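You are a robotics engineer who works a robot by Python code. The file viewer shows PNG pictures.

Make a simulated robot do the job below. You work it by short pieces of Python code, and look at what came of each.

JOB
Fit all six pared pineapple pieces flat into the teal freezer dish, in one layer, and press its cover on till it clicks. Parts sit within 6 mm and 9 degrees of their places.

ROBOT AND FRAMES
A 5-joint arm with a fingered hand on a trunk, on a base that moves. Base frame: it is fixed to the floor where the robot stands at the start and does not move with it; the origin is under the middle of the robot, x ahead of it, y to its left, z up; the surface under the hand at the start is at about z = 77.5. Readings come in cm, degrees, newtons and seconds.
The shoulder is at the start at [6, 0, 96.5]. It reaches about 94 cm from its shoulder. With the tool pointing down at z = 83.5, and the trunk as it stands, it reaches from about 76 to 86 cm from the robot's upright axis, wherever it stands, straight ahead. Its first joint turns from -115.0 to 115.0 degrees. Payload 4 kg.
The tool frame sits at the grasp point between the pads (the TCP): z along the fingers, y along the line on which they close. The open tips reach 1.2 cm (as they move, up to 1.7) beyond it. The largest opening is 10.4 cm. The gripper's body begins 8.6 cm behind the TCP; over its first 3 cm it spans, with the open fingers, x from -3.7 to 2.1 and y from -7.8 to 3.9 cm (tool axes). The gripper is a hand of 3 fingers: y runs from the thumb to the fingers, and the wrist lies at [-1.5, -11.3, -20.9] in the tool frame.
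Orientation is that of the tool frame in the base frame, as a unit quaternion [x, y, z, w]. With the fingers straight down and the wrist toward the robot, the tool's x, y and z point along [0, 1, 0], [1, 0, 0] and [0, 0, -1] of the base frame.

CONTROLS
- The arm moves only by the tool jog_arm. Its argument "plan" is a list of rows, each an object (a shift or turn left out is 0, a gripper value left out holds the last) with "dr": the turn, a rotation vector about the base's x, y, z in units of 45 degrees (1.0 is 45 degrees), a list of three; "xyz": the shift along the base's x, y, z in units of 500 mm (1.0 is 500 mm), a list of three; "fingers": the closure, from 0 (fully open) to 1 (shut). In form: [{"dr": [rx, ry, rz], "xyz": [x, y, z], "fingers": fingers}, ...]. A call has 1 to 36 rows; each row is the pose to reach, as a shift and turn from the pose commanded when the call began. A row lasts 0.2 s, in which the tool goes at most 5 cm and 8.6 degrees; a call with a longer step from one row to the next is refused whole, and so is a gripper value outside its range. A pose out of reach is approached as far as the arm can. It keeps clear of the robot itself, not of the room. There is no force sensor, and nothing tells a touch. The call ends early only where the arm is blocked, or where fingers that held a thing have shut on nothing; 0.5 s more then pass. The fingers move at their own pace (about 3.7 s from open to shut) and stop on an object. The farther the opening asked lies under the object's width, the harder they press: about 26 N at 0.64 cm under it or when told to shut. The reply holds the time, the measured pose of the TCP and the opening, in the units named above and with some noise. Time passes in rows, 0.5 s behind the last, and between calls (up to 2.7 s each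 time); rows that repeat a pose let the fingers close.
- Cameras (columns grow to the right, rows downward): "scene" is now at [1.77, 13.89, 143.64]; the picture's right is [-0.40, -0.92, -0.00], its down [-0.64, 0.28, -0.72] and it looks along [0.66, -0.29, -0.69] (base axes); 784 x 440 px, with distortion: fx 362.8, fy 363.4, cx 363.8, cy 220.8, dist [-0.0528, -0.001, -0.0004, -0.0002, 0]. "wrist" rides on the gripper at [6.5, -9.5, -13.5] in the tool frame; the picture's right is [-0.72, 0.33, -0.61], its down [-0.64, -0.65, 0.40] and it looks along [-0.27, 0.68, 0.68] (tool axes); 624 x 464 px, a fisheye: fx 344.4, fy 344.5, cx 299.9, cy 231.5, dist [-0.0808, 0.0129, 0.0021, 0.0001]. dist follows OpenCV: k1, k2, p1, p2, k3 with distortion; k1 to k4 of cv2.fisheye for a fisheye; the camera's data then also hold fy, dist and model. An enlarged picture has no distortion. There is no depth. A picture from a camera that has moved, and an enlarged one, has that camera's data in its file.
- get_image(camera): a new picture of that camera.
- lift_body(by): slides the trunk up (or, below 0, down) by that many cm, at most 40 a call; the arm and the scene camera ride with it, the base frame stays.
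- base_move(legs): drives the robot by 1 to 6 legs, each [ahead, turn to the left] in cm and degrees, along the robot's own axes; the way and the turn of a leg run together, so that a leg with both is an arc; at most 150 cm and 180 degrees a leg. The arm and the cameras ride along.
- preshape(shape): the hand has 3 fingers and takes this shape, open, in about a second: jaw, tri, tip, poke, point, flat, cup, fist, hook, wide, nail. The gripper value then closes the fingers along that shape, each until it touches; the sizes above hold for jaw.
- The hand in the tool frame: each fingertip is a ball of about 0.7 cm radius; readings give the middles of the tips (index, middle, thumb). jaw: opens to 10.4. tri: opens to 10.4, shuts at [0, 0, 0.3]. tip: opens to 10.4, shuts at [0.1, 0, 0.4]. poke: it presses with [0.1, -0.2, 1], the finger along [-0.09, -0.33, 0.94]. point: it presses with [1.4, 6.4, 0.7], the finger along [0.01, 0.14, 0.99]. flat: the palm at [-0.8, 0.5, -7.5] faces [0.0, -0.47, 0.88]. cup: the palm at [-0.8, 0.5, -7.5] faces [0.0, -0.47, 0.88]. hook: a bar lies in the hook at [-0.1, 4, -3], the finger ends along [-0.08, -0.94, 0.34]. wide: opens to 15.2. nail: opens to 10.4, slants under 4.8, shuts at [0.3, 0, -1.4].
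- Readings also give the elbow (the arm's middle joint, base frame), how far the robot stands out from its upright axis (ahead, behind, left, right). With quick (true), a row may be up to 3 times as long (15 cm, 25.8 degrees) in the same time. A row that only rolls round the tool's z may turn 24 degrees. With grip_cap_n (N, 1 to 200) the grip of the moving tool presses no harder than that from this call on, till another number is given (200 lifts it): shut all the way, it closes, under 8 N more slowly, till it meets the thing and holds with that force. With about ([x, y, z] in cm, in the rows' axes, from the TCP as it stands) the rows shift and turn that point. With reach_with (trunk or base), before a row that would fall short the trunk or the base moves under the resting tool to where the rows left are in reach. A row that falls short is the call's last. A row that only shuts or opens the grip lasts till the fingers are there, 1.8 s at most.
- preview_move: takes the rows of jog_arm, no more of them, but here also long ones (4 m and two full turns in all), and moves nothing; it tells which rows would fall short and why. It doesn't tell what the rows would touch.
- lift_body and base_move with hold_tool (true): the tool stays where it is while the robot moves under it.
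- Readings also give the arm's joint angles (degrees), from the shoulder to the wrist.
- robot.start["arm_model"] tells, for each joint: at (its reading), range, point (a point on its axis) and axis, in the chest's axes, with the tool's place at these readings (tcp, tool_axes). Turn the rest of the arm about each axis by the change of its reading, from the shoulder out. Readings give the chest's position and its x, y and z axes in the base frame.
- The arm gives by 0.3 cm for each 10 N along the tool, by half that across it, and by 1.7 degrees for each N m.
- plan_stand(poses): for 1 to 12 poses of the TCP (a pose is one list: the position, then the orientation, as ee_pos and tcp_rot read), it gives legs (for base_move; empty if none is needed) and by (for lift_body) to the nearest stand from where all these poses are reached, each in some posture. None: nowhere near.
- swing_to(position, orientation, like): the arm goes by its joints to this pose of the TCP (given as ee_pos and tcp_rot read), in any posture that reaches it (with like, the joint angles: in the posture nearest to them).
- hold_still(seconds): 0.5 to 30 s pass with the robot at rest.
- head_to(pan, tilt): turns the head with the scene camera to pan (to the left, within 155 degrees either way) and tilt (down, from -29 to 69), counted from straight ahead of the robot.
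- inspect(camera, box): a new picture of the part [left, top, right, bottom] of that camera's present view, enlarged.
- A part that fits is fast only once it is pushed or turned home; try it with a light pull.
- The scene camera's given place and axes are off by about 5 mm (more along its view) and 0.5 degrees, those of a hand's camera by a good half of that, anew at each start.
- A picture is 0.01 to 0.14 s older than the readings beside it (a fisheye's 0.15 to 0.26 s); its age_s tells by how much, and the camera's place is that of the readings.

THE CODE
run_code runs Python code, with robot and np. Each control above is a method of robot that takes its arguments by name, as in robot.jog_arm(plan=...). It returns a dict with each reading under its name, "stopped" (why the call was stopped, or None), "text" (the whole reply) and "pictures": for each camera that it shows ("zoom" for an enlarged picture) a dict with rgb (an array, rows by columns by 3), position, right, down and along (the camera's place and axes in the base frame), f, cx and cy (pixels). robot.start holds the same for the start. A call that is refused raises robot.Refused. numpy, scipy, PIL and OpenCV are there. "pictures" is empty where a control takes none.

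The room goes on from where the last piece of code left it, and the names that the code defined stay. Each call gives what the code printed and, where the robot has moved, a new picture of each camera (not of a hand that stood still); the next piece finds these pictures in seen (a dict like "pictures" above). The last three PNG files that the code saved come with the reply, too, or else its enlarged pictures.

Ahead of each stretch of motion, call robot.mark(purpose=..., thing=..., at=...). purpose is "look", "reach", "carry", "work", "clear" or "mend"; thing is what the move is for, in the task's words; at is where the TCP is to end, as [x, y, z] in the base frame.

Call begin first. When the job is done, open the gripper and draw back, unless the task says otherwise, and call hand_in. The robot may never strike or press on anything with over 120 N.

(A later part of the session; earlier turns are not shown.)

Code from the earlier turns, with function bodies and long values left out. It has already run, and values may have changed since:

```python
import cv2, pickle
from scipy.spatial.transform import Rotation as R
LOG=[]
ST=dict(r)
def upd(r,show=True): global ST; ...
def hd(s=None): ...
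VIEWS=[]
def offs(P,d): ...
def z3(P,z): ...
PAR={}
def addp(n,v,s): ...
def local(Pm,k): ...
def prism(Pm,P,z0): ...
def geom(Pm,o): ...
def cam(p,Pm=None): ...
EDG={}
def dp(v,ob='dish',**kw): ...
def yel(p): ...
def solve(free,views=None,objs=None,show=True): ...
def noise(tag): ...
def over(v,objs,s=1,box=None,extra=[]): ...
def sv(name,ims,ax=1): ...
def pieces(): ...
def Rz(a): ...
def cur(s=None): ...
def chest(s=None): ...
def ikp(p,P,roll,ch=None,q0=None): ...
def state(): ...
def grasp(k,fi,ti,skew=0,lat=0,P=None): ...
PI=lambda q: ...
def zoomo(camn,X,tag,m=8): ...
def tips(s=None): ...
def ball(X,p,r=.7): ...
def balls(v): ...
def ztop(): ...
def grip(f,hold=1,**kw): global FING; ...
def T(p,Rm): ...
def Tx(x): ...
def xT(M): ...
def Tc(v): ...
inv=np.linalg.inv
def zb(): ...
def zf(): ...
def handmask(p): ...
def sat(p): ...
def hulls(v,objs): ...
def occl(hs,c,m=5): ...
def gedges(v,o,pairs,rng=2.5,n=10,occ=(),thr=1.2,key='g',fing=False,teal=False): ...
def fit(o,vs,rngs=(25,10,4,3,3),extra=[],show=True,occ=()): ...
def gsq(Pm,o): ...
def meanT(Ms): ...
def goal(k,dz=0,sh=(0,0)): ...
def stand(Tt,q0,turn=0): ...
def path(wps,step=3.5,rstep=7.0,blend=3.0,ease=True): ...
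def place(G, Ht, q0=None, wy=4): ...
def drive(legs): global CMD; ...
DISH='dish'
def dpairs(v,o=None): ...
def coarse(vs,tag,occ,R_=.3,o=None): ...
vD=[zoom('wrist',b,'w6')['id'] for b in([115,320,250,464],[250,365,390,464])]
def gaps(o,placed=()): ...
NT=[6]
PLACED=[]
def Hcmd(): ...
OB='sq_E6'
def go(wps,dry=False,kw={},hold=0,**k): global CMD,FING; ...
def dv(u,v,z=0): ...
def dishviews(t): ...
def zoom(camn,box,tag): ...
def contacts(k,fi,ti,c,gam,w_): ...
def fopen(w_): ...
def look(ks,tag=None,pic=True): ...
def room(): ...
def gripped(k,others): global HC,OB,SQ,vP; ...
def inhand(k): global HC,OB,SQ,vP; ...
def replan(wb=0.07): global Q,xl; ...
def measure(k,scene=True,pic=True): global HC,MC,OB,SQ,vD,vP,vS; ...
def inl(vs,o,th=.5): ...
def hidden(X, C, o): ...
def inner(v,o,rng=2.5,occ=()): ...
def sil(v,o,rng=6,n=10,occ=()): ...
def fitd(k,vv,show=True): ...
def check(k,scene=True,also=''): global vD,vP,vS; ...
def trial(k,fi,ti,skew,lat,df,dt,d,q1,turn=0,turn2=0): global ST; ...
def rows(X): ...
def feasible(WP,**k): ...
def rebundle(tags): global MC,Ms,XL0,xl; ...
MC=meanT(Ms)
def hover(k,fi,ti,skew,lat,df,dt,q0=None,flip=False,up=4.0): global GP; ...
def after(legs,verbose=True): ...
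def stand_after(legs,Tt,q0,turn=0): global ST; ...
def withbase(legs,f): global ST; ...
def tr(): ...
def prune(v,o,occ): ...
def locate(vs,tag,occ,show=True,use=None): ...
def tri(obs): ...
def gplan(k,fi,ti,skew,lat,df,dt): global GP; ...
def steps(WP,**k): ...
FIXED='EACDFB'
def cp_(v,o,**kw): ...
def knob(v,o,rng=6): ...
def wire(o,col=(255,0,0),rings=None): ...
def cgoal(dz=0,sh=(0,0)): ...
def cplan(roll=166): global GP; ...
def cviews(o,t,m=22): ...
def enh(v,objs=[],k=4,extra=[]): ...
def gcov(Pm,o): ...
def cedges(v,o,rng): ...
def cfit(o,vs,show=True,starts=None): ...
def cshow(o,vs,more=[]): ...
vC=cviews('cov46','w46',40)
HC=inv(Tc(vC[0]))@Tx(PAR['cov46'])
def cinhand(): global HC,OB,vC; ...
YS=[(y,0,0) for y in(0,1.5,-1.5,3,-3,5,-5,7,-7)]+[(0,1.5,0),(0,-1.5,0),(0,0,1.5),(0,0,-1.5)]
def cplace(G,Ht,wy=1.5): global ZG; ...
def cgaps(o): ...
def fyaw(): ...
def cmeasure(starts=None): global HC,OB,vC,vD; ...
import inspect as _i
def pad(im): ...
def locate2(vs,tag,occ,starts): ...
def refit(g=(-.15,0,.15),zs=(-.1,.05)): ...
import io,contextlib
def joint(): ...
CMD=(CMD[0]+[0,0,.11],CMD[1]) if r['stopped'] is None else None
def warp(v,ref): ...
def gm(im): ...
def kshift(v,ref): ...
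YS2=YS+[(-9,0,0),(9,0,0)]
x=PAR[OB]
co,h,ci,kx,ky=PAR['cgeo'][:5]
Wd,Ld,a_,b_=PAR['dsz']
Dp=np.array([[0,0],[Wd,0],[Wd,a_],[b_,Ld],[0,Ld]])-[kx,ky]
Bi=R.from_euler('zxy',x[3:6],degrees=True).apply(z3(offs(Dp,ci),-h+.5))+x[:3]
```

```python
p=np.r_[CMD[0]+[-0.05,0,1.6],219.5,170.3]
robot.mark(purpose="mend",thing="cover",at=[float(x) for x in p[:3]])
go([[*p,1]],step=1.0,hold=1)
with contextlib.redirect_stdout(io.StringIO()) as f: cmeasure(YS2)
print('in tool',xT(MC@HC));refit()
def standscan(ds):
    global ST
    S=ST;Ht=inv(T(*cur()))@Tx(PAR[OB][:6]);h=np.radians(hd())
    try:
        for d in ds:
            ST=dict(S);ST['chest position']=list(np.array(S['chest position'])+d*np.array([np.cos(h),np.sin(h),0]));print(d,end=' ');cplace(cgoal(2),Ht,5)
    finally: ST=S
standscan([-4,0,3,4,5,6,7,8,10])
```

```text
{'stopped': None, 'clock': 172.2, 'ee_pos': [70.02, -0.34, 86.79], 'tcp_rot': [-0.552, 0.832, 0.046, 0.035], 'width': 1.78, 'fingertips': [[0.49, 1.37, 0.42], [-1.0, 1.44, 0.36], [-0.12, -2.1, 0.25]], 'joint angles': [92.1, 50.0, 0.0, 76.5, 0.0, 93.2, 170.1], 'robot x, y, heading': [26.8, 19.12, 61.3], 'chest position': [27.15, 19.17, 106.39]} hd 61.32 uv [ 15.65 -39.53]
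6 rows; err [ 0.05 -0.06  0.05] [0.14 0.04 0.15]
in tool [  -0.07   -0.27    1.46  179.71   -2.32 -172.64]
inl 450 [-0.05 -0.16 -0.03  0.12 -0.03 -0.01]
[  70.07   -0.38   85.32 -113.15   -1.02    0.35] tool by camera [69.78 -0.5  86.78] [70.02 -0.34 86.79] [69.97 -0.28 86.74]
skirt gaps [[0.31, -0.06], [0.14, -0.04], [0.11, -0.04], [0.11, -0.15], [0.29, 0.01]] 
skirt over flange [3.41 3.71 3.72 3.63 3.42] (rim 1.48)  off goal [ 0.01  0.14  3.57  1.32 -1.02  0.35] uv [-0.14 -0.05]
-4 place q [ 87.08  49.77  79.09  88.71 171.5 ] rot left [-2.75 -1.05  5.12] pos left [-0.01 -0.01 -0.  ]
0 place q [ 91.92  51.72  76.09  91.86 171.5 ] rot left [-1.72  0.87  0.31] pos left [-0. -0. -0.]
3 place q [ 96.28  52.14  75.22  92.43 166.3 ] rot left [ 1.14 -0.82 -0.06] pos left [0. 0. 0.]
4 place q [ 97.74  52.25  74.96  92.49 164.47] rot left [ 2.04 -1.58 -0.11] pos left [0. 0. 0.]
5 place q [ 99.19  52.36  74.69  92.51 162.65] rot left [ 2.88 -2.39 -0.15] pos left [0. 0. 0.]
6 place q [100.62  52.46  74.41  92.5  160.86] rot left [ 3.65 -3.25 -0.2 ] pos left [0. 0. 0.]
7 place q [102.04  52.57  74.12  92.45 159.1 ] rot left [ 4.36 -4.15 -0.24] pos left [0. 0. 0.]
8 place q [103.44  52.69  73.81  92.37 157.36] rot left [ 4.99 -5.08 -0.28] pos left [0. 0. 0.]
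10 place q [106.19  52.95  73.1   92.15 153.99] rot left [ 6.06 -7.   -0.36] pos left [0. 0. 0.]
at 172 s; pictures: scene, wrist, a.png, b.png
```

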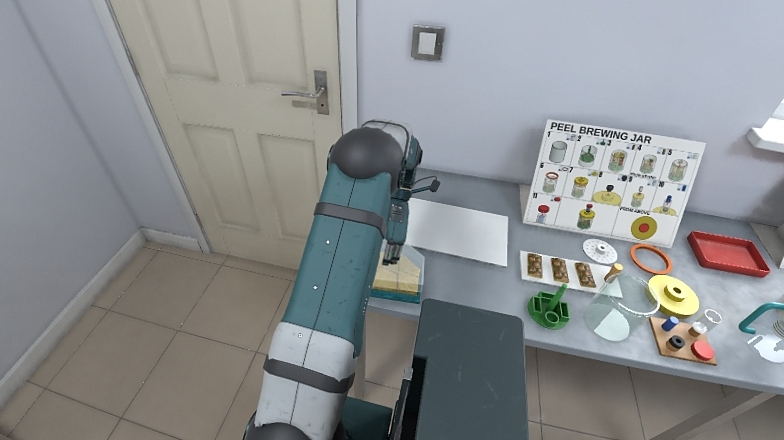

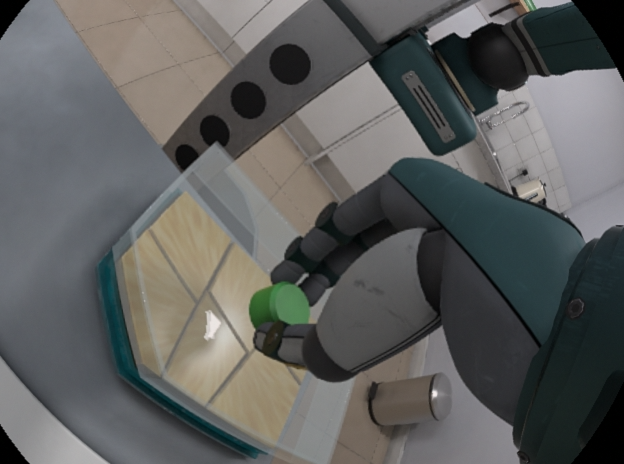

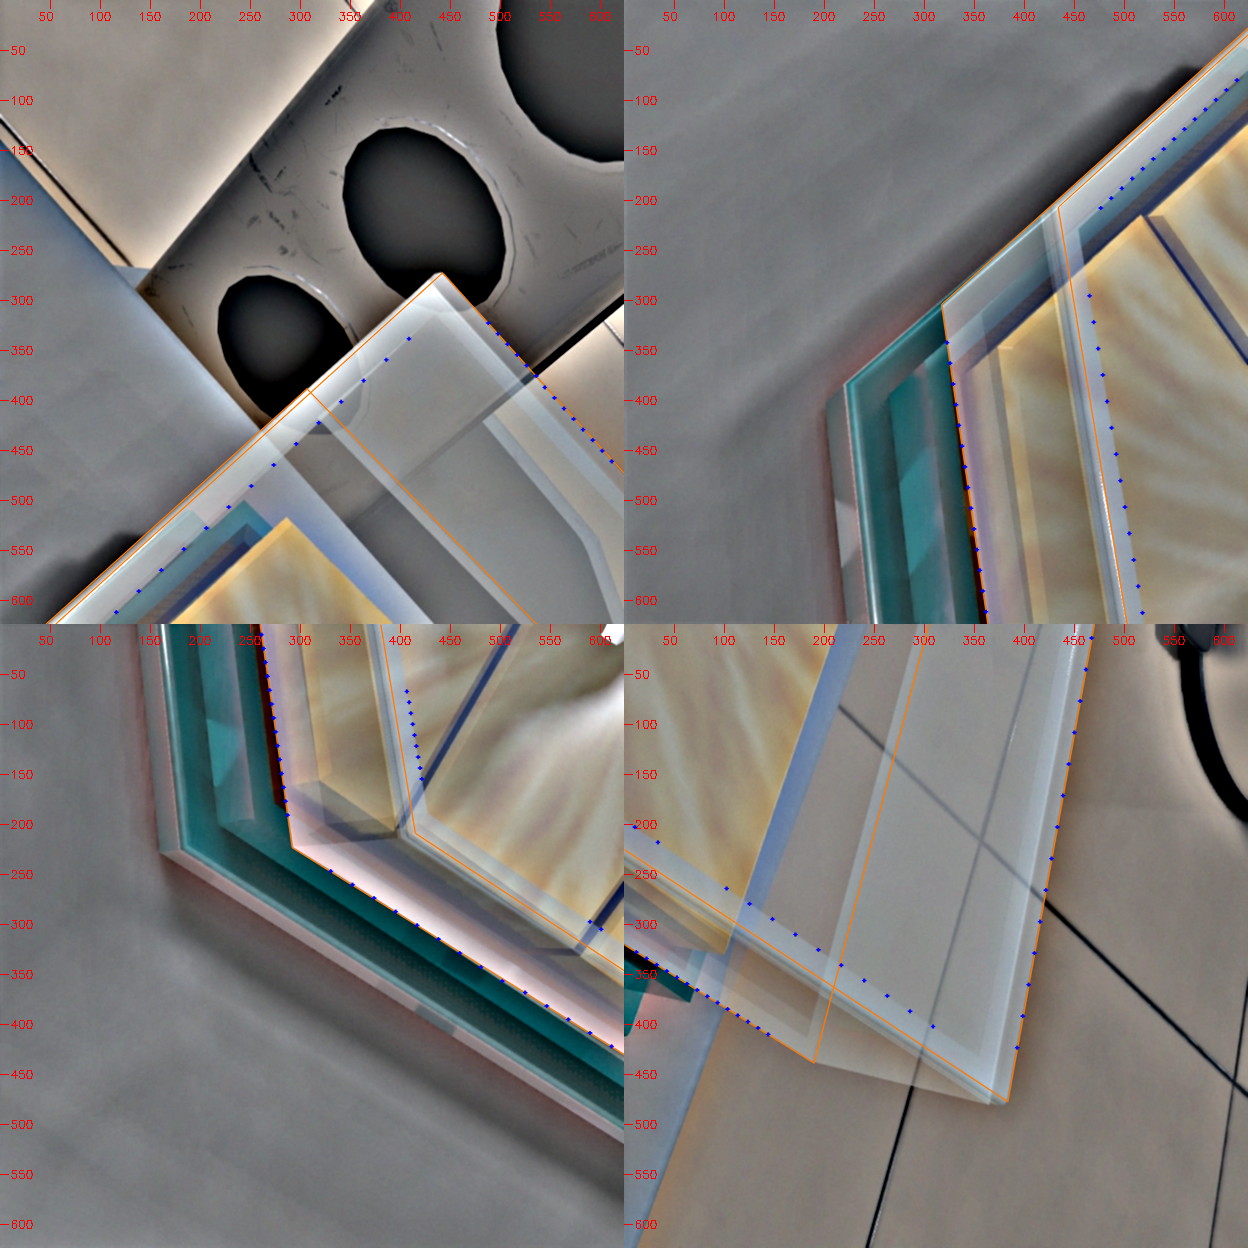

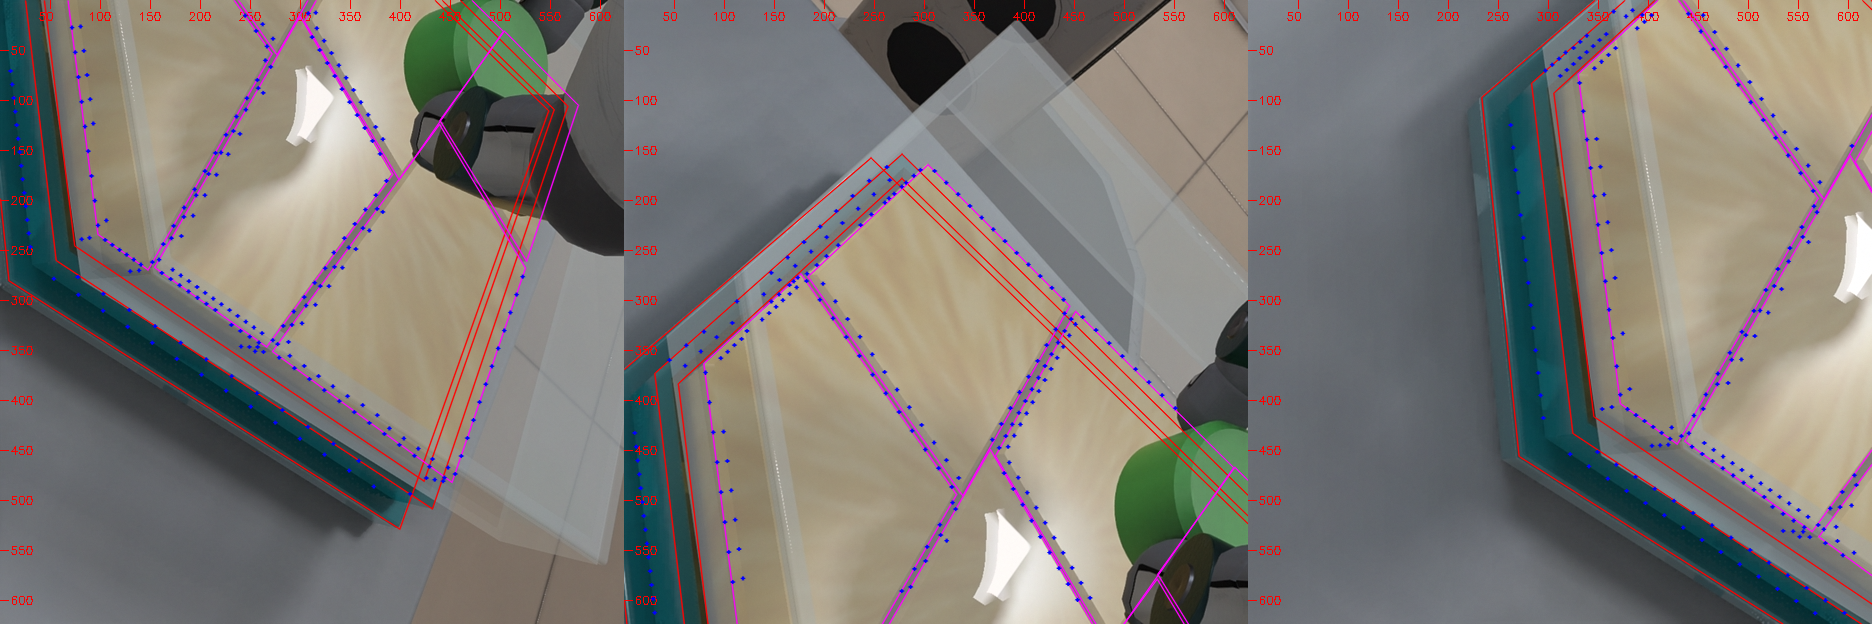

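```python
def intool():
    global HC,OB,vC
    NT[0]+=1;t='w%d'%NT[0];noise(t);OB='cov%d'%NT[0]
    addp(OB,xT(T(*cur())@MC@HC),1);vC=cviews(OB,t,40)
    addp(OB,xT(Tc(vC[0])@HC),[.2,.2,.2,3,3,3])
    with contextlib.redirect_stdout(io.StringIO()) as f: cfit(OB,vC,starts=YS2)
    HC=inv(Tc(vC[0]))@Tx(PAR[OB]);print(ST['clock'],'in tool',xT(MC@HC),inl(vC,OB,.6));return xT(MC@HC)[3]%360
upd(robot.hold_still(seconds=3.0),False);y0=intool()
upd(robot.hold_still(seconds=1.0),False)
with contextlib.redirect_stdout(io.StringIO()) as f: cmeasure(YS2)
print('in tool',xT(MC@HC));refit()
```

```text
175.2 in tool [  -0.07   -0.27    1.47  179.7    -2.32 -172.62] 189
in tool [  -0.07   -0.27    1.47  179.7    -2.32 -172.62]
inl 446 [-0.02 -0.16 -0.07  0.12 -0.02 -0.01]
[  70.09   -0.38   85.28 -113.15   -1.03    0.38] tool by camera [69.81 -0.51 86.75] [70.01 -0.33 86.79] [69.97 -0.28 86.74]
skirt gaps [[0.28, -0.09], [0.13, -0.05], [0.12, -0.03], [0.13, -0.13], [0.3, 0.02]] 
skirt over flange [3.37 3.67 3.68 3.59 3.38] (rim 1.48)  off goal [ 0.04  0.14  3.53  1.32 -1.03  0.38] uv [-0.15 -0.03]
at 176 s; pictures: scene, wrist, a.png, b.png
```

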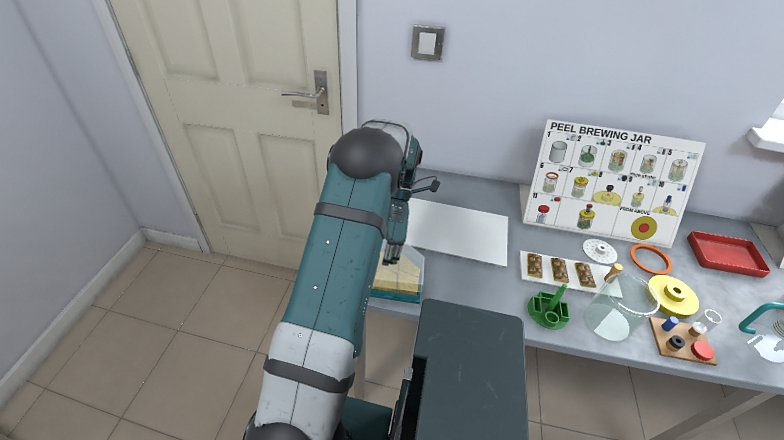

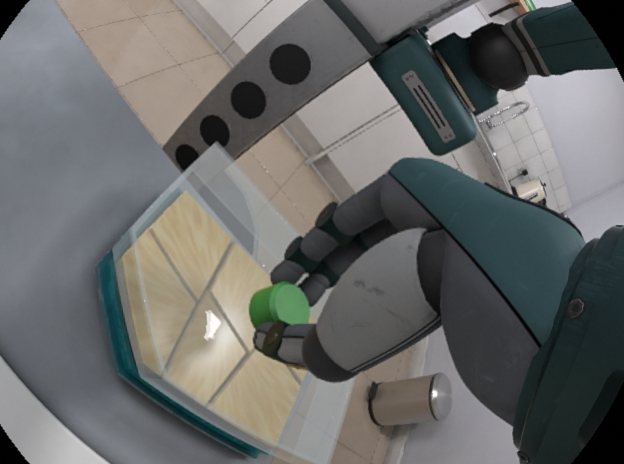

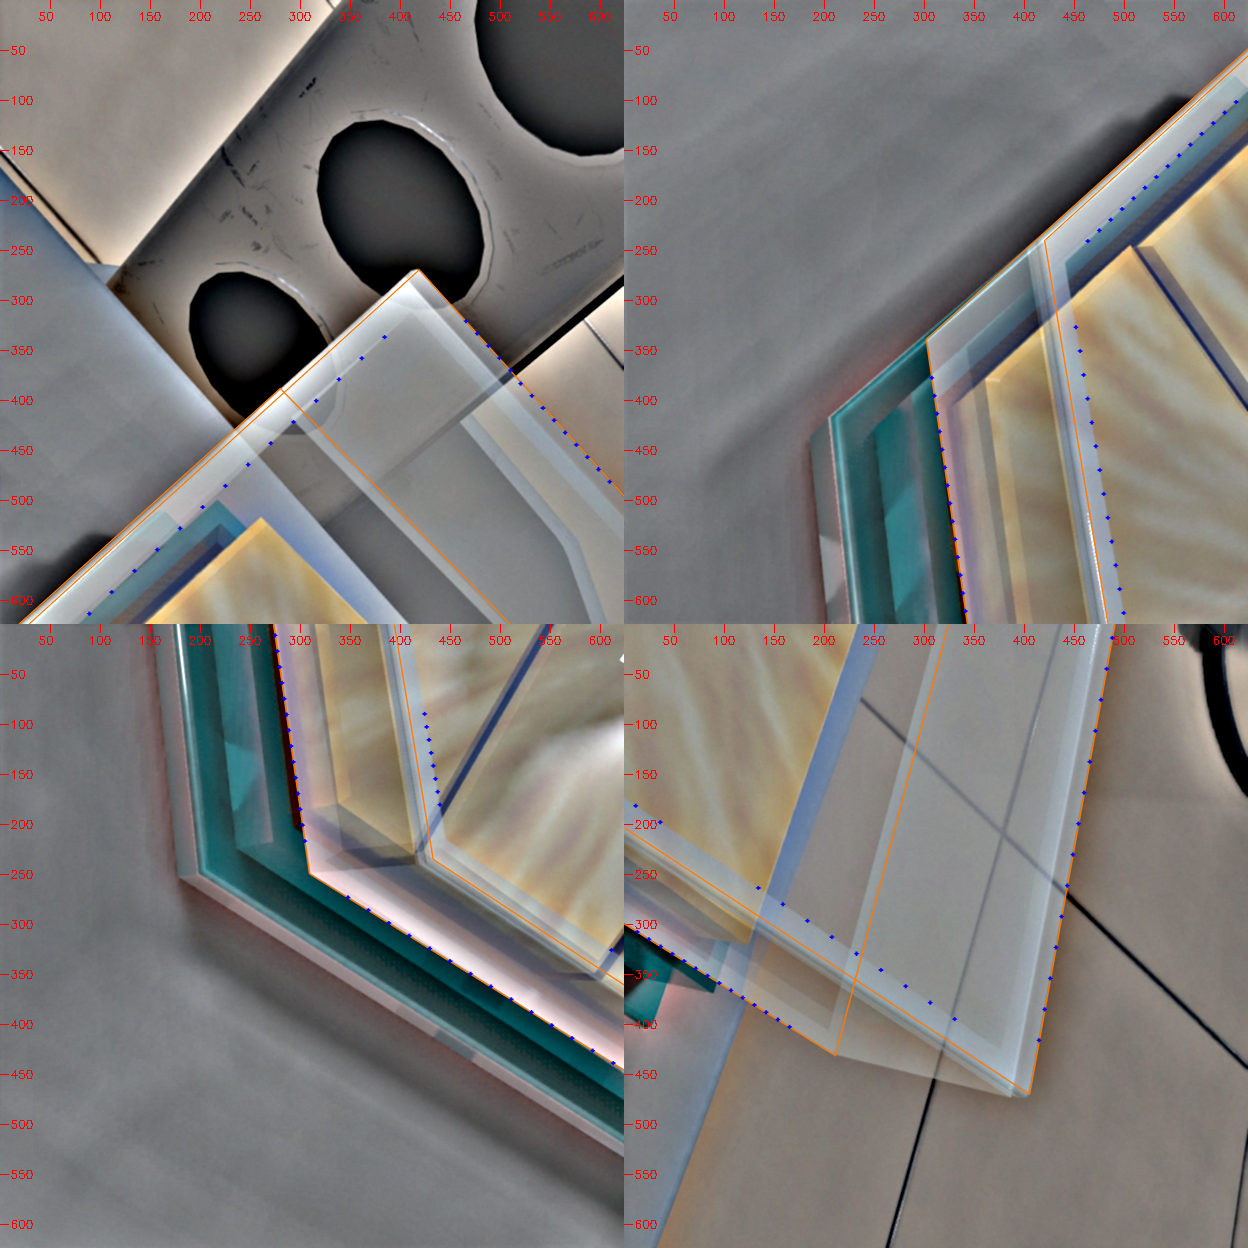

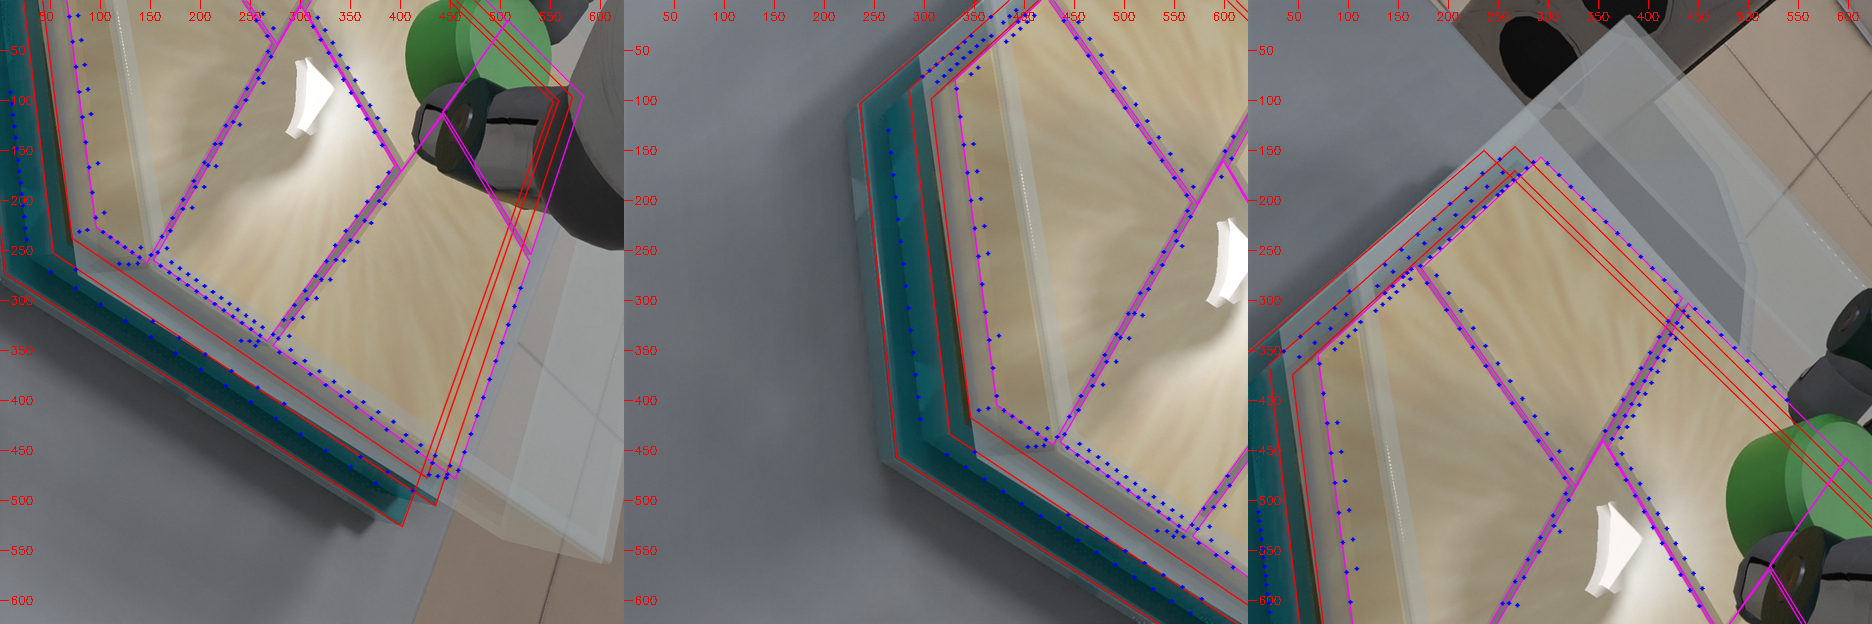

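```python
wseat=cplace(cgoal(0.03)@T([0,0,0],Rz(0.3)),Hcmd(),5.0);print(wseat,state())
p=wseat.copy();p[2]+=1.95
robot.mark(purpose="carry",thing="cover",at=[float(x) for x in wseat[:3]])
go([[*p,1]],step=0.4,hold=0)
with contextlib.redirect_stdout(io.StringIO()) as f: cmeasure(YS2)
print('in tool',xT(MC@HC));refit()
```

```text
place q [ 91.91  53.55  76.23  89.83 171.5 ] rot left [-1.62  0.88  0.17] pos left [-0. -0. -0.]
[ 70.    -0.32  83.24 219.61 171.5 ] [ 70.01  -0.33  86.79 219.7  170.1 ]
{'stopped': None, 'clock': 177.7, 'ee_pos': [69.92, -0.5, 85.11], 'tcp_rot': [-0.543, 0.838, 0.041, 0.029], 'width': 1.79, 'fingertips': [[0.49, 1.37, 0.42], [-1.12, 1.41, 0.29], [-0.11, -2.08, 0.39]], 'joint angles': [92.1, 51.5, 0.0, 76.5, 0.0, 91.4, 171.5], 'robot x, y, heading': [26.8, 19.12, 61.3], 'chest position': [27.14, 19.17, 106.39]} hd 61.32 uv [ 15.65 -39.54]
7 rows; err [-0.08 -0.18 -0.08] [-0.11 -0.11 -0.22]
in tool [  -0.12   -0.28    1.47  179.51   -1.17 -174.26]
inl 341 [-0.04 -0.05  0.02  0.14  0.03  0.04]
[  70.09   -0.45   83.8  -114.46    0.07    1.15] tool by camera [69.78 -0.6  85.26] [69.92 -0.5  85.11] [70.   -0.32 85.19]
skirt gaps [[0.14, 0.13], [0.03, 0.03], [0.01, 0.0], [0.02, 0.02], [0.13, 0.13]] 
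skirt over flange [2.1  2.21 2.07 1.95 1.87] (rim 1.48)  off goal [0.03 0.06 2.04 0.01 0.07 1.15] uv [-0.07  0.  ]
at 178 s; pictures: scene, wrist, a.png, b.png
```

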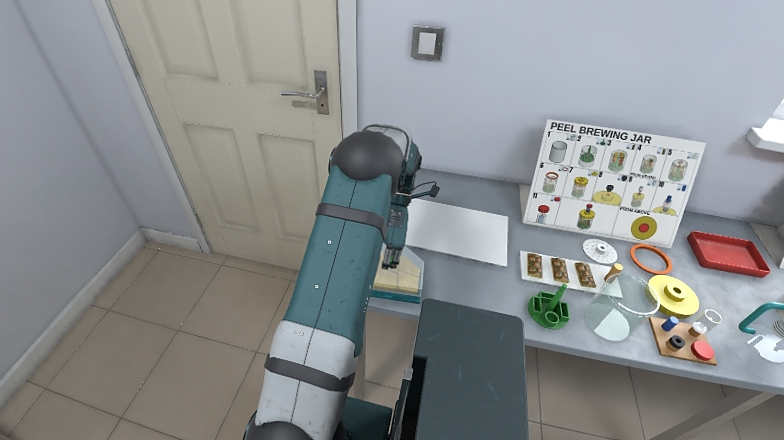

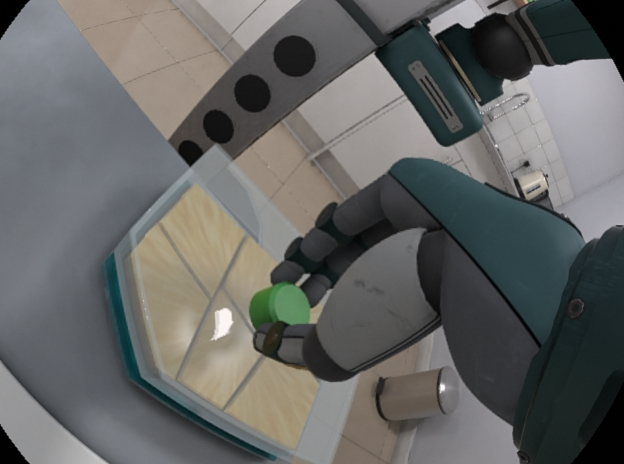

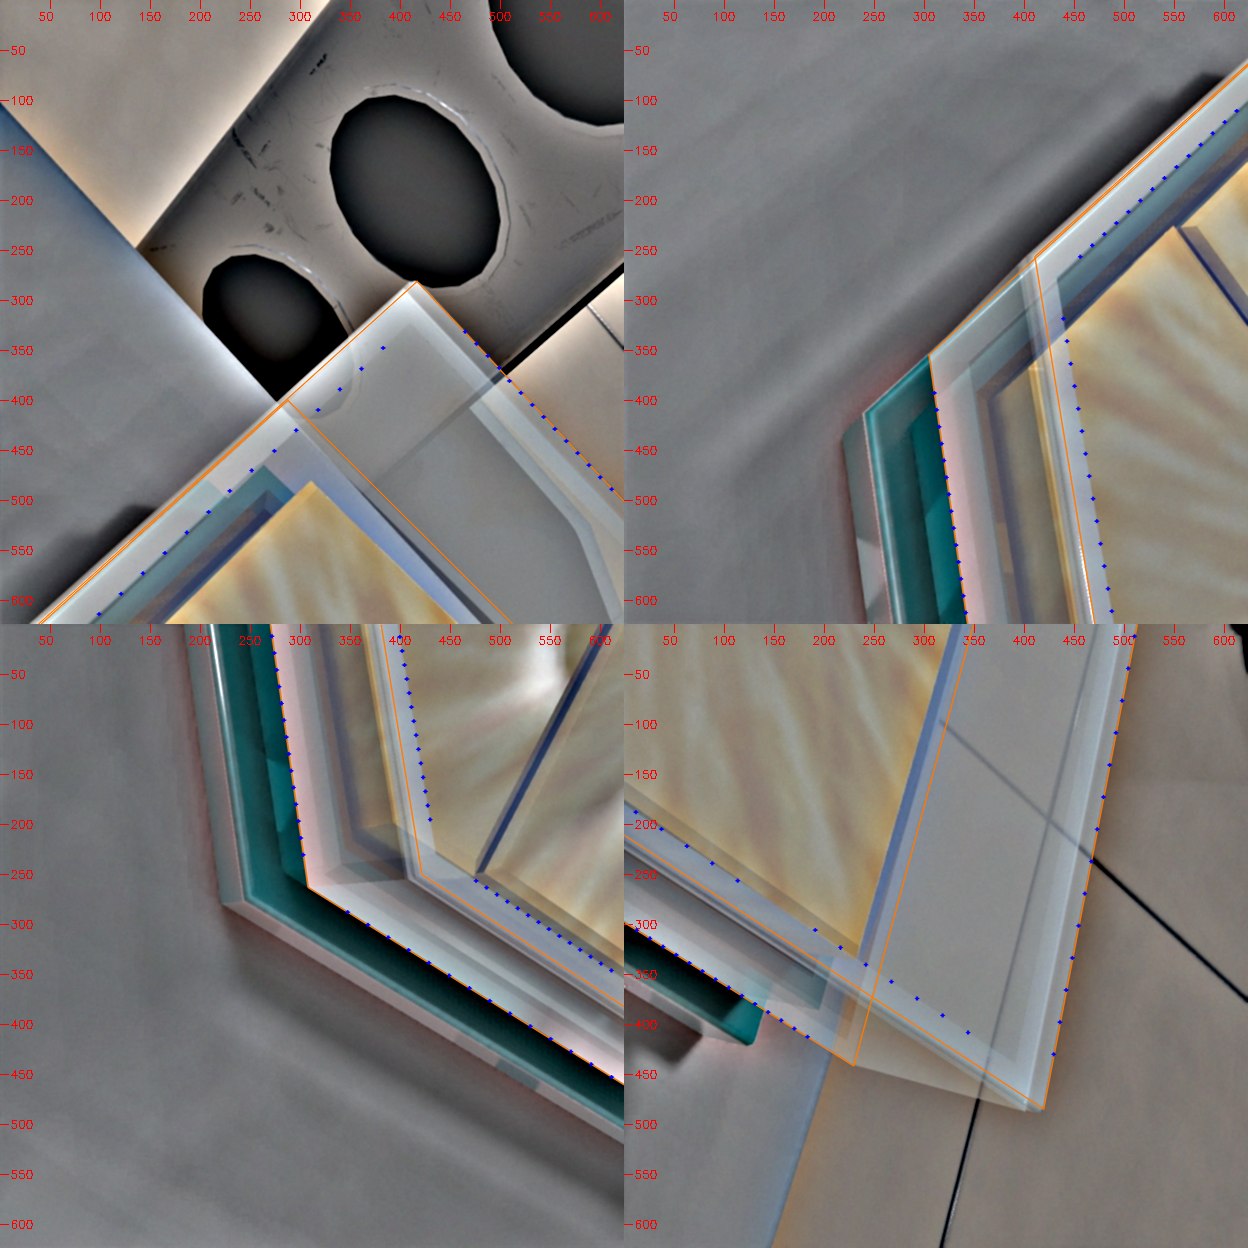

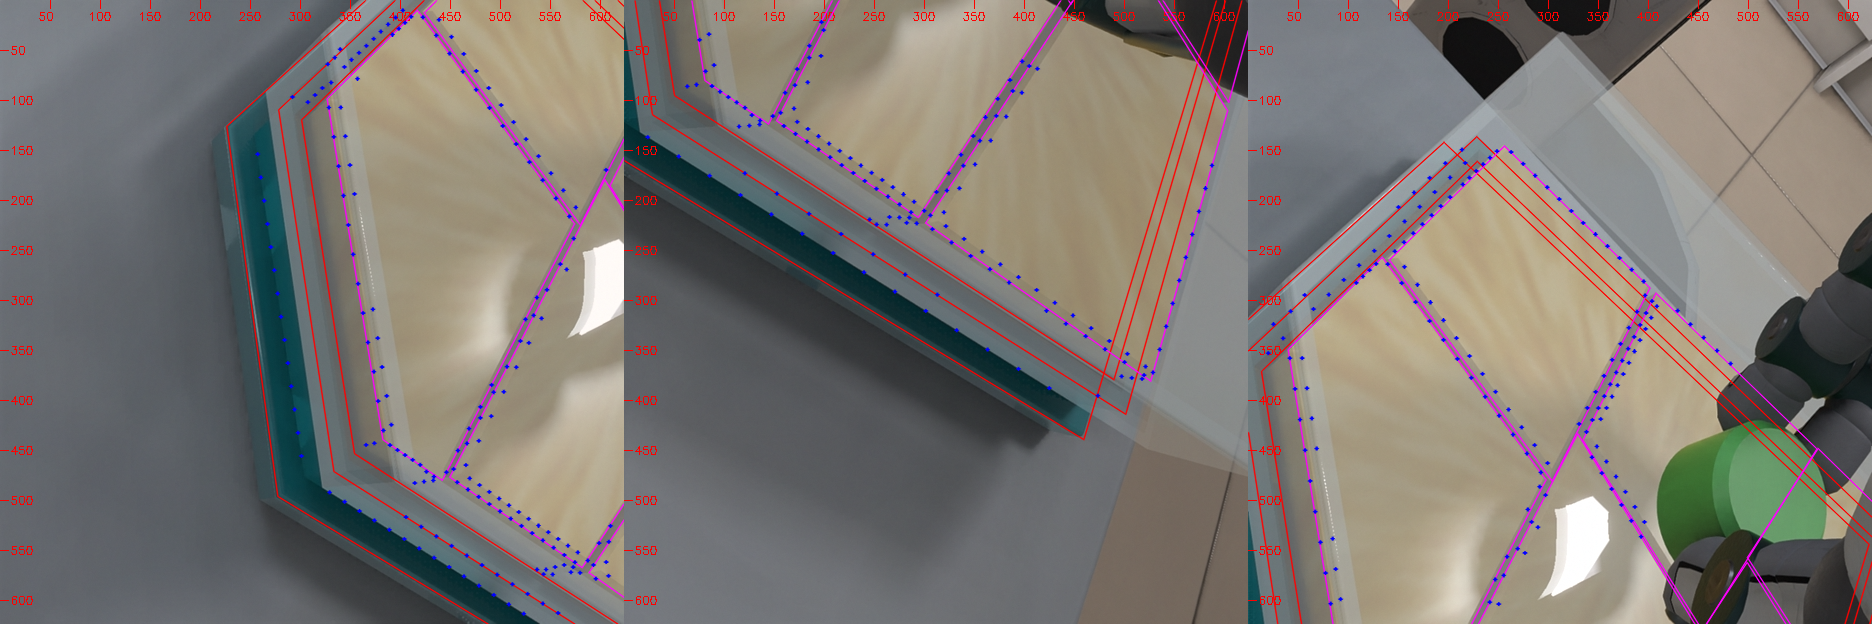

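```python
def shift(d,fr,**kw):
    global CMD
    d=np.array(d,float);r=upd(robot.jog_arm(plan=[dict(xyz=(np.r_[d[:2]*min(1,2.5*f),d[2]*f]/50).tolist()) for f in fr],**kw))
    if r['stopped']: print(r['text']);CMD=None
    else: CMD=(CMD[0]+d,CMD[1]);print('err',cur()[0]-CMD[0])
    return r
def meas():
    with contextlib.redirect_stdout(io.StringIO()) as f: cmeasure(YS2)
    print('in tool',np.round(xT(MC@HC),3).tolist());refit();print(np.round(PAR[OB],3).tolist())
shift([0.02,-0.06,-1.75],[.15,.37,.6,.82,.96,1]);meas()
```

```text
{'stopped': None, 'clock': 179.0, 'ee_pos': [69.84, -0.52, 83.4], 'tcp_rot': [-0.543, 0.838, 0.041, 0.029], 'width': 1.79, 'fingertips': [[0.49, 1.37, 0.42], [-1.12, 1.41, 0.29], [-0.11, -2.08, 0.39]], 'joint angles': [92.1, 53.2, 0.0, 76.4, 0.0, 89.8, 171.4], 'robot x, y, heading': [26.8, 19.12, 61.3], 'chest position': [27.14, 19.17, 106.39]} hd 61.32 uv [ 15.65 -39.54]
err [-0.18 -0.14 -0.04]
in tool [-0.124, -0.276, 1.462, 179.48, -1.162, -174.267]
inl 198 [-0.12  0.09 -0.35 -0.01 -0.1   0.02]
[  70.02   -0.42   81.55 -114.4    -0.02    0.85] tool by camera [69.7  -0.56 83.01] [69.84 -0.52 83.4 ] [70.02 -0.38 83.44]
skirt gaps [[0.21, 0.19], [0.03, 0.02], [-0.04, -0.05], [-0.04, -0.05], [0.14, 0.13]] 
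skirt over flange [-0.18 -0.07 -0.18 -0.26 -0.34] (rim 1.48)  off goal [-0.04  0.1  -0.2   0.07 -0.02  0.85] uv [-0.08 -0.08]
[70.016, -0.418, 81.553, -114.404, -0.021, 0.851]
at 179 s; pictures: scene, wrist, a.png, b.png
```

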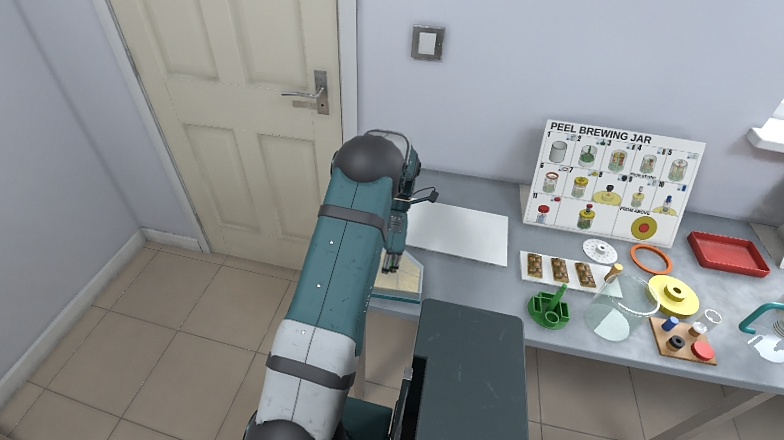

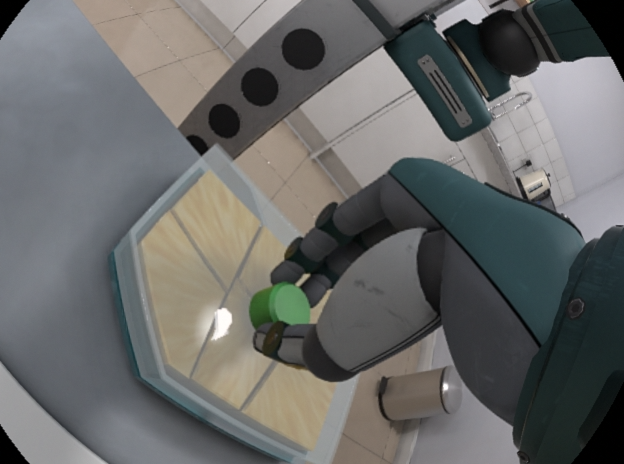

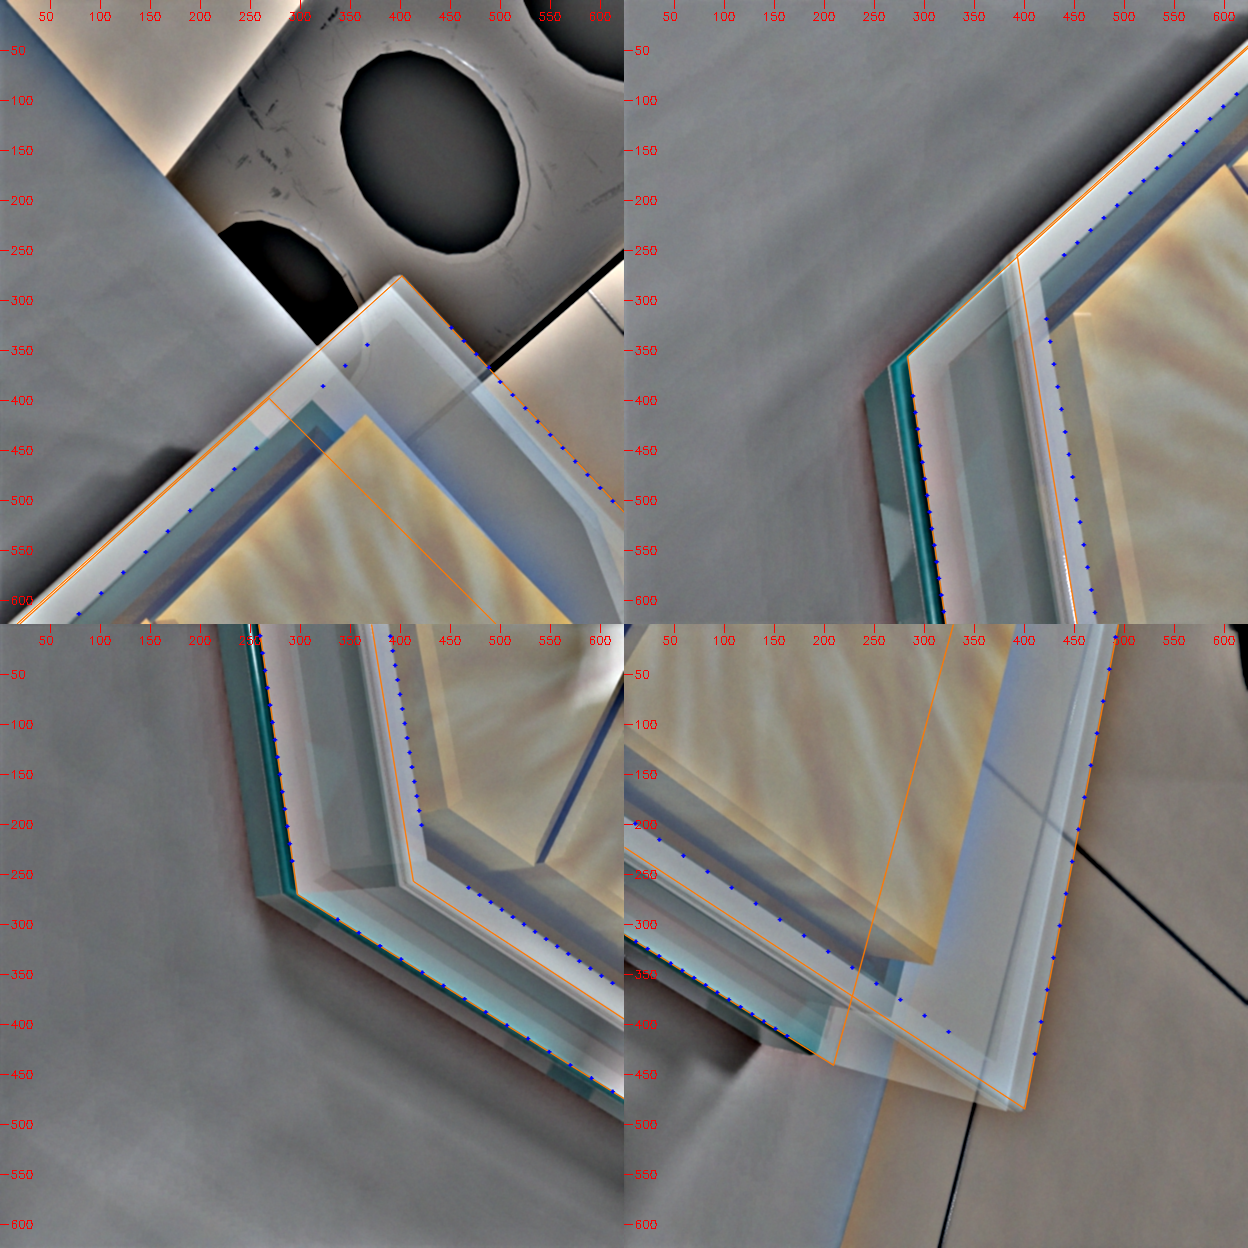

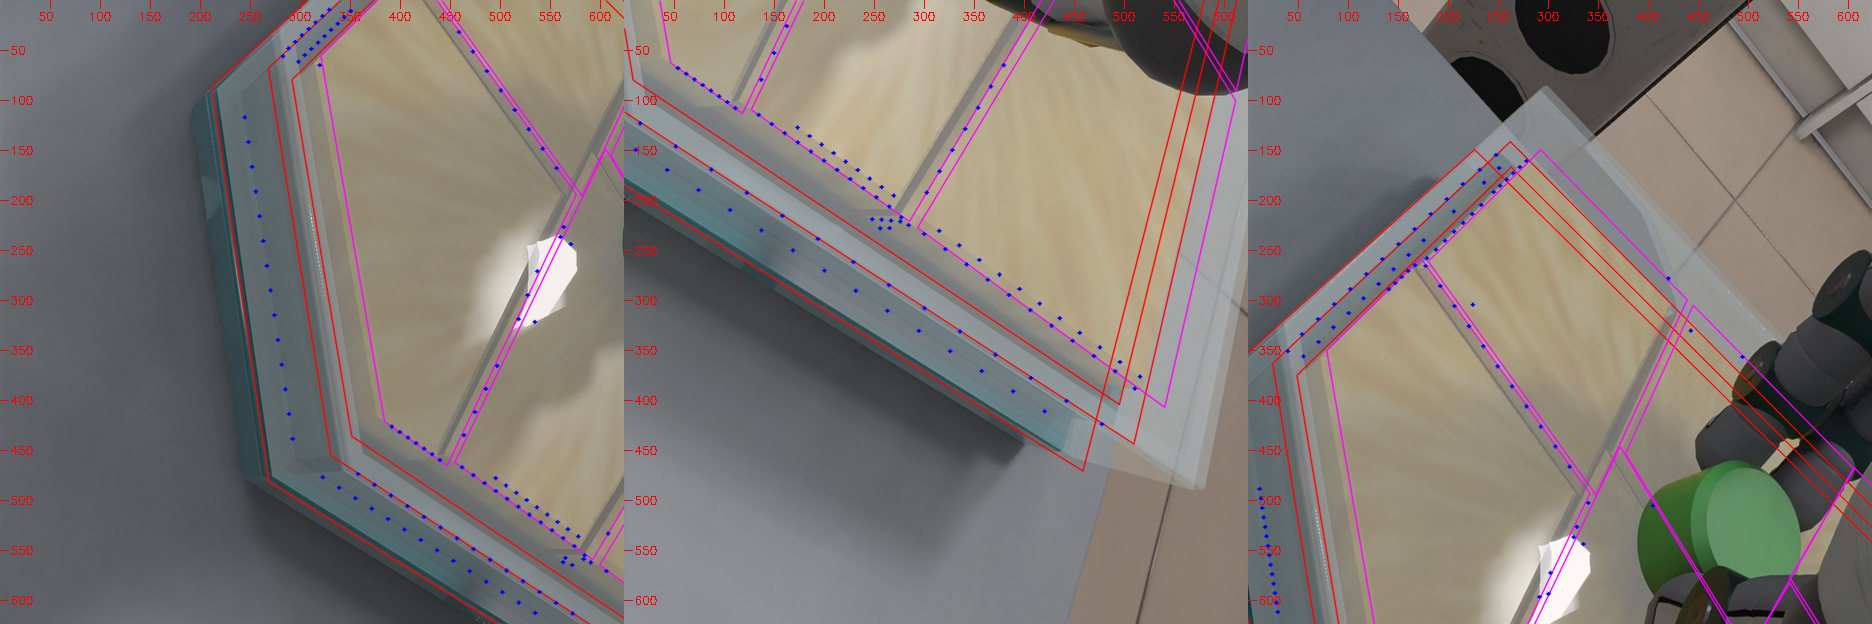

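```python
def refit(g=None,zs=None):
    t='w%d'%NT[0];PAR['n'+t][:]=0
    c0=(Tc(vC[0])@HC)[:3,3];m=cgoal()[:3,3]-c0
    st=[m+np.array([x,y,z]) for x in(-.06,.03) for y in(-.1,-.03,.04) for z in(.03,.15,.28)]
    with contextlib.redirect_stdout(io.StringIO()) as f:
        locate2(vD,t,[m_+'d' for m_ in PLACED],st)
    print('inl',sum(inl(vD,o,.7) for o in[DISH]+[m_+'d' for m_ in FIXED]),PAR['n'+t])
    PAR[OB][:]=xT(Tc(vC[0])@HC)
    print(PAR[OB],'tool by camera',(Tc(vC[0])@inv(MC))[:3,3],cur()[0],CMD[0] if CMD else None);cgaps(OB)
    sv('b.png',[over(v,[DISH]+[m_+'d' for m_ in PLACED]) for v in vD])
refit()
```

```text
inl 198 [-0.12  0.09 -0.35 -0.01 -0.1   0.02]
[  70.02   -0.42   81.55 -114.4    -0.02    0.85] tool by camera [69.7  -0.56 83.01] [69.84 -0.52 83.4 ] [70.02 -0.38 83.44]
skirt gaps [[0.21, 0.19], [0.03, 0.02], [-0.04, -0.05], [-0.04, -0.05], [0.14, 0.13]] 
skirt over flange [-0.18 -0.07 -0.18 -0.26 -0.34] (rim 1.48)  off goal [-0.04  0.1  -0.2   0.07 -0.02  0.85] uv [-0.08 -0.08]
at 179 s; pictures: b.png
```

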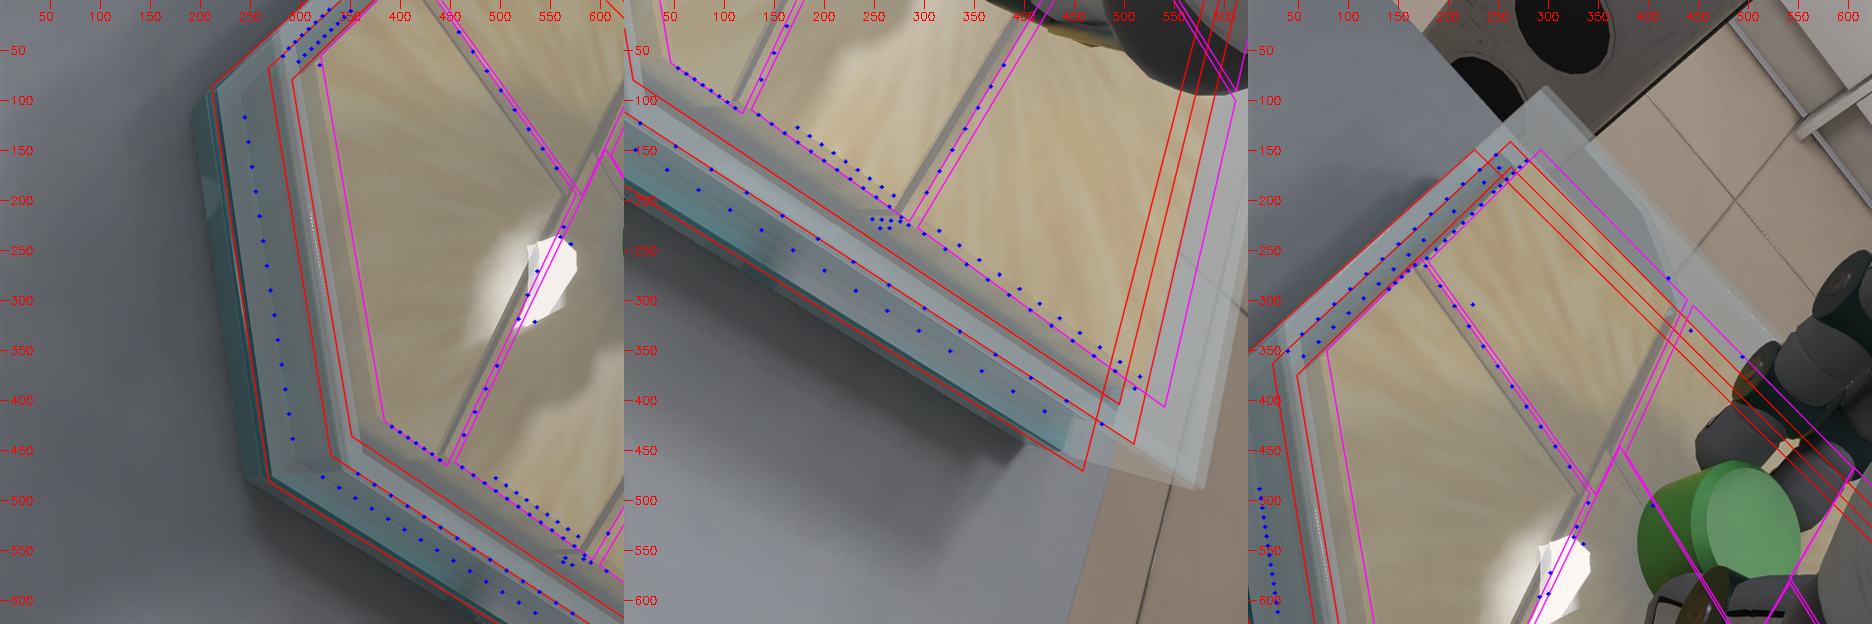

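```python
def locate2(vs,tag,occ,starts):
    n='n'+tag;R_=[];ps=[m+'d' for m in FIXED]
    for k in [k for k in EDG if k[0] in vs and k[1]==DISH]: EDG.pop(k)
    def run(rngs):
        for rng in rngs:
            for v in vs:
                for o in ps:
                    sil(v,o,rng+1);EDG.pop((v,o,'g'),None)
                    if rng<3: inner(v,o,2.5)
                    prune(v,o,[])
            solve([n],views=vs,objs=ps,show=False)
    for s in starts:
        PAR[n][:]=np.r_[s,.12,.03,.03];run((4,3,2,2));R_.append((sum(inl(vs,o,.7) for o in ps),PAR[n].copy()));print(s,R_[-1])
    PAR[n][:]=max(R_,key=lambda a:a[0])[1];run((2,2));print(PAR[n])
refit()
```

```text
Traceback (most recent call last):
  File "code111", line 13, in locate2
    PAR[n][:]=np.r_[s,.12,.03,.03];run((4,3,2,2));R_.append((sum(inl(vs,o,.7) for o in ps),PAR[n].copy()));print(s,R_[-1])
                                   ~~~^^^^^^^^^^^
  File "code111", line 11, in run
    solve([n],views=vs,objs=ps,show=False)
    ~~~~~^^^^^^^^^^^^^^^^^^^^^^^^^^^^^^^^^
  File "code12", line 78, in solve
    s=least_squares(res,np.concatenate([PAR[n] for n in free]),method='lm',max_nfev=40*ix[-1])
  File "code12", line 76, in res
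    r=np.concatenate(list(o.values()));r=np.sign(r)*np.sqrt(2.25*np.log1p(r*r/2.25))
ValueError: need at least one array to concatenate
at 179 s; pictures: none, as the robot has not moved
```

```python
def locate2(vs,tag,occ,starts):
    n='n'+tag;R_=[];ps=[m+'d' for m in FIXED]
    for k in [k for k in EDG if k[0] in vs]: EDG.pop(k)
    def run(rngs):
        for rng in rngs:
            for k in [k for k in EDG if k[0] in vs]: EDG.pop(k)
            for v in vs:
                for o in ps:
                    sil(v,o,rng+1);EDG.pop((v,o,'g'),None)
                    if rng<4: inner(v,o,rng+.5)
                    prune(v,o,[])
            try: solve([n],views=vs,objs=ps,show=False)
            except ValueError: pass
    for s in starts:
        PAR[n][:]=np.r_[s,.12,.03,.03];run((6,3,2,2));R_.append((sum(inl(vs,o,.7) for o in ps),PAR[n].copy()));print(s,R_[-1])
    PAR[n][:]=max(R_,key=lambda a:a[0])[1];run((2,2));print(PAR[n])
refit()
```

```text
inl 236 [ 0.08 -0.03  0.23  0.12  0.12 -0.05]
[  70.17   -0.5    82.18 -114.47    0.11    1.08] tool by camera [69.87 -0.65 83.63] [69.84 -0.52 83.4 ] [70.02 -0.38 83.44]
skirt gaps [[0.04, 0.03], [0.03, 0.03], [0.08, 0.08], [0.12, 0.12], [0.13, 0.13]] 
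skirt over flange [0.48 0.58 0.44 0.33 0.27] (rim 1.48)  off goal [0.12 0.02 0.42 0.01 0.11 1.08] uv [-0.07  0.1 ]
at 179 s; pictures: b.png
```

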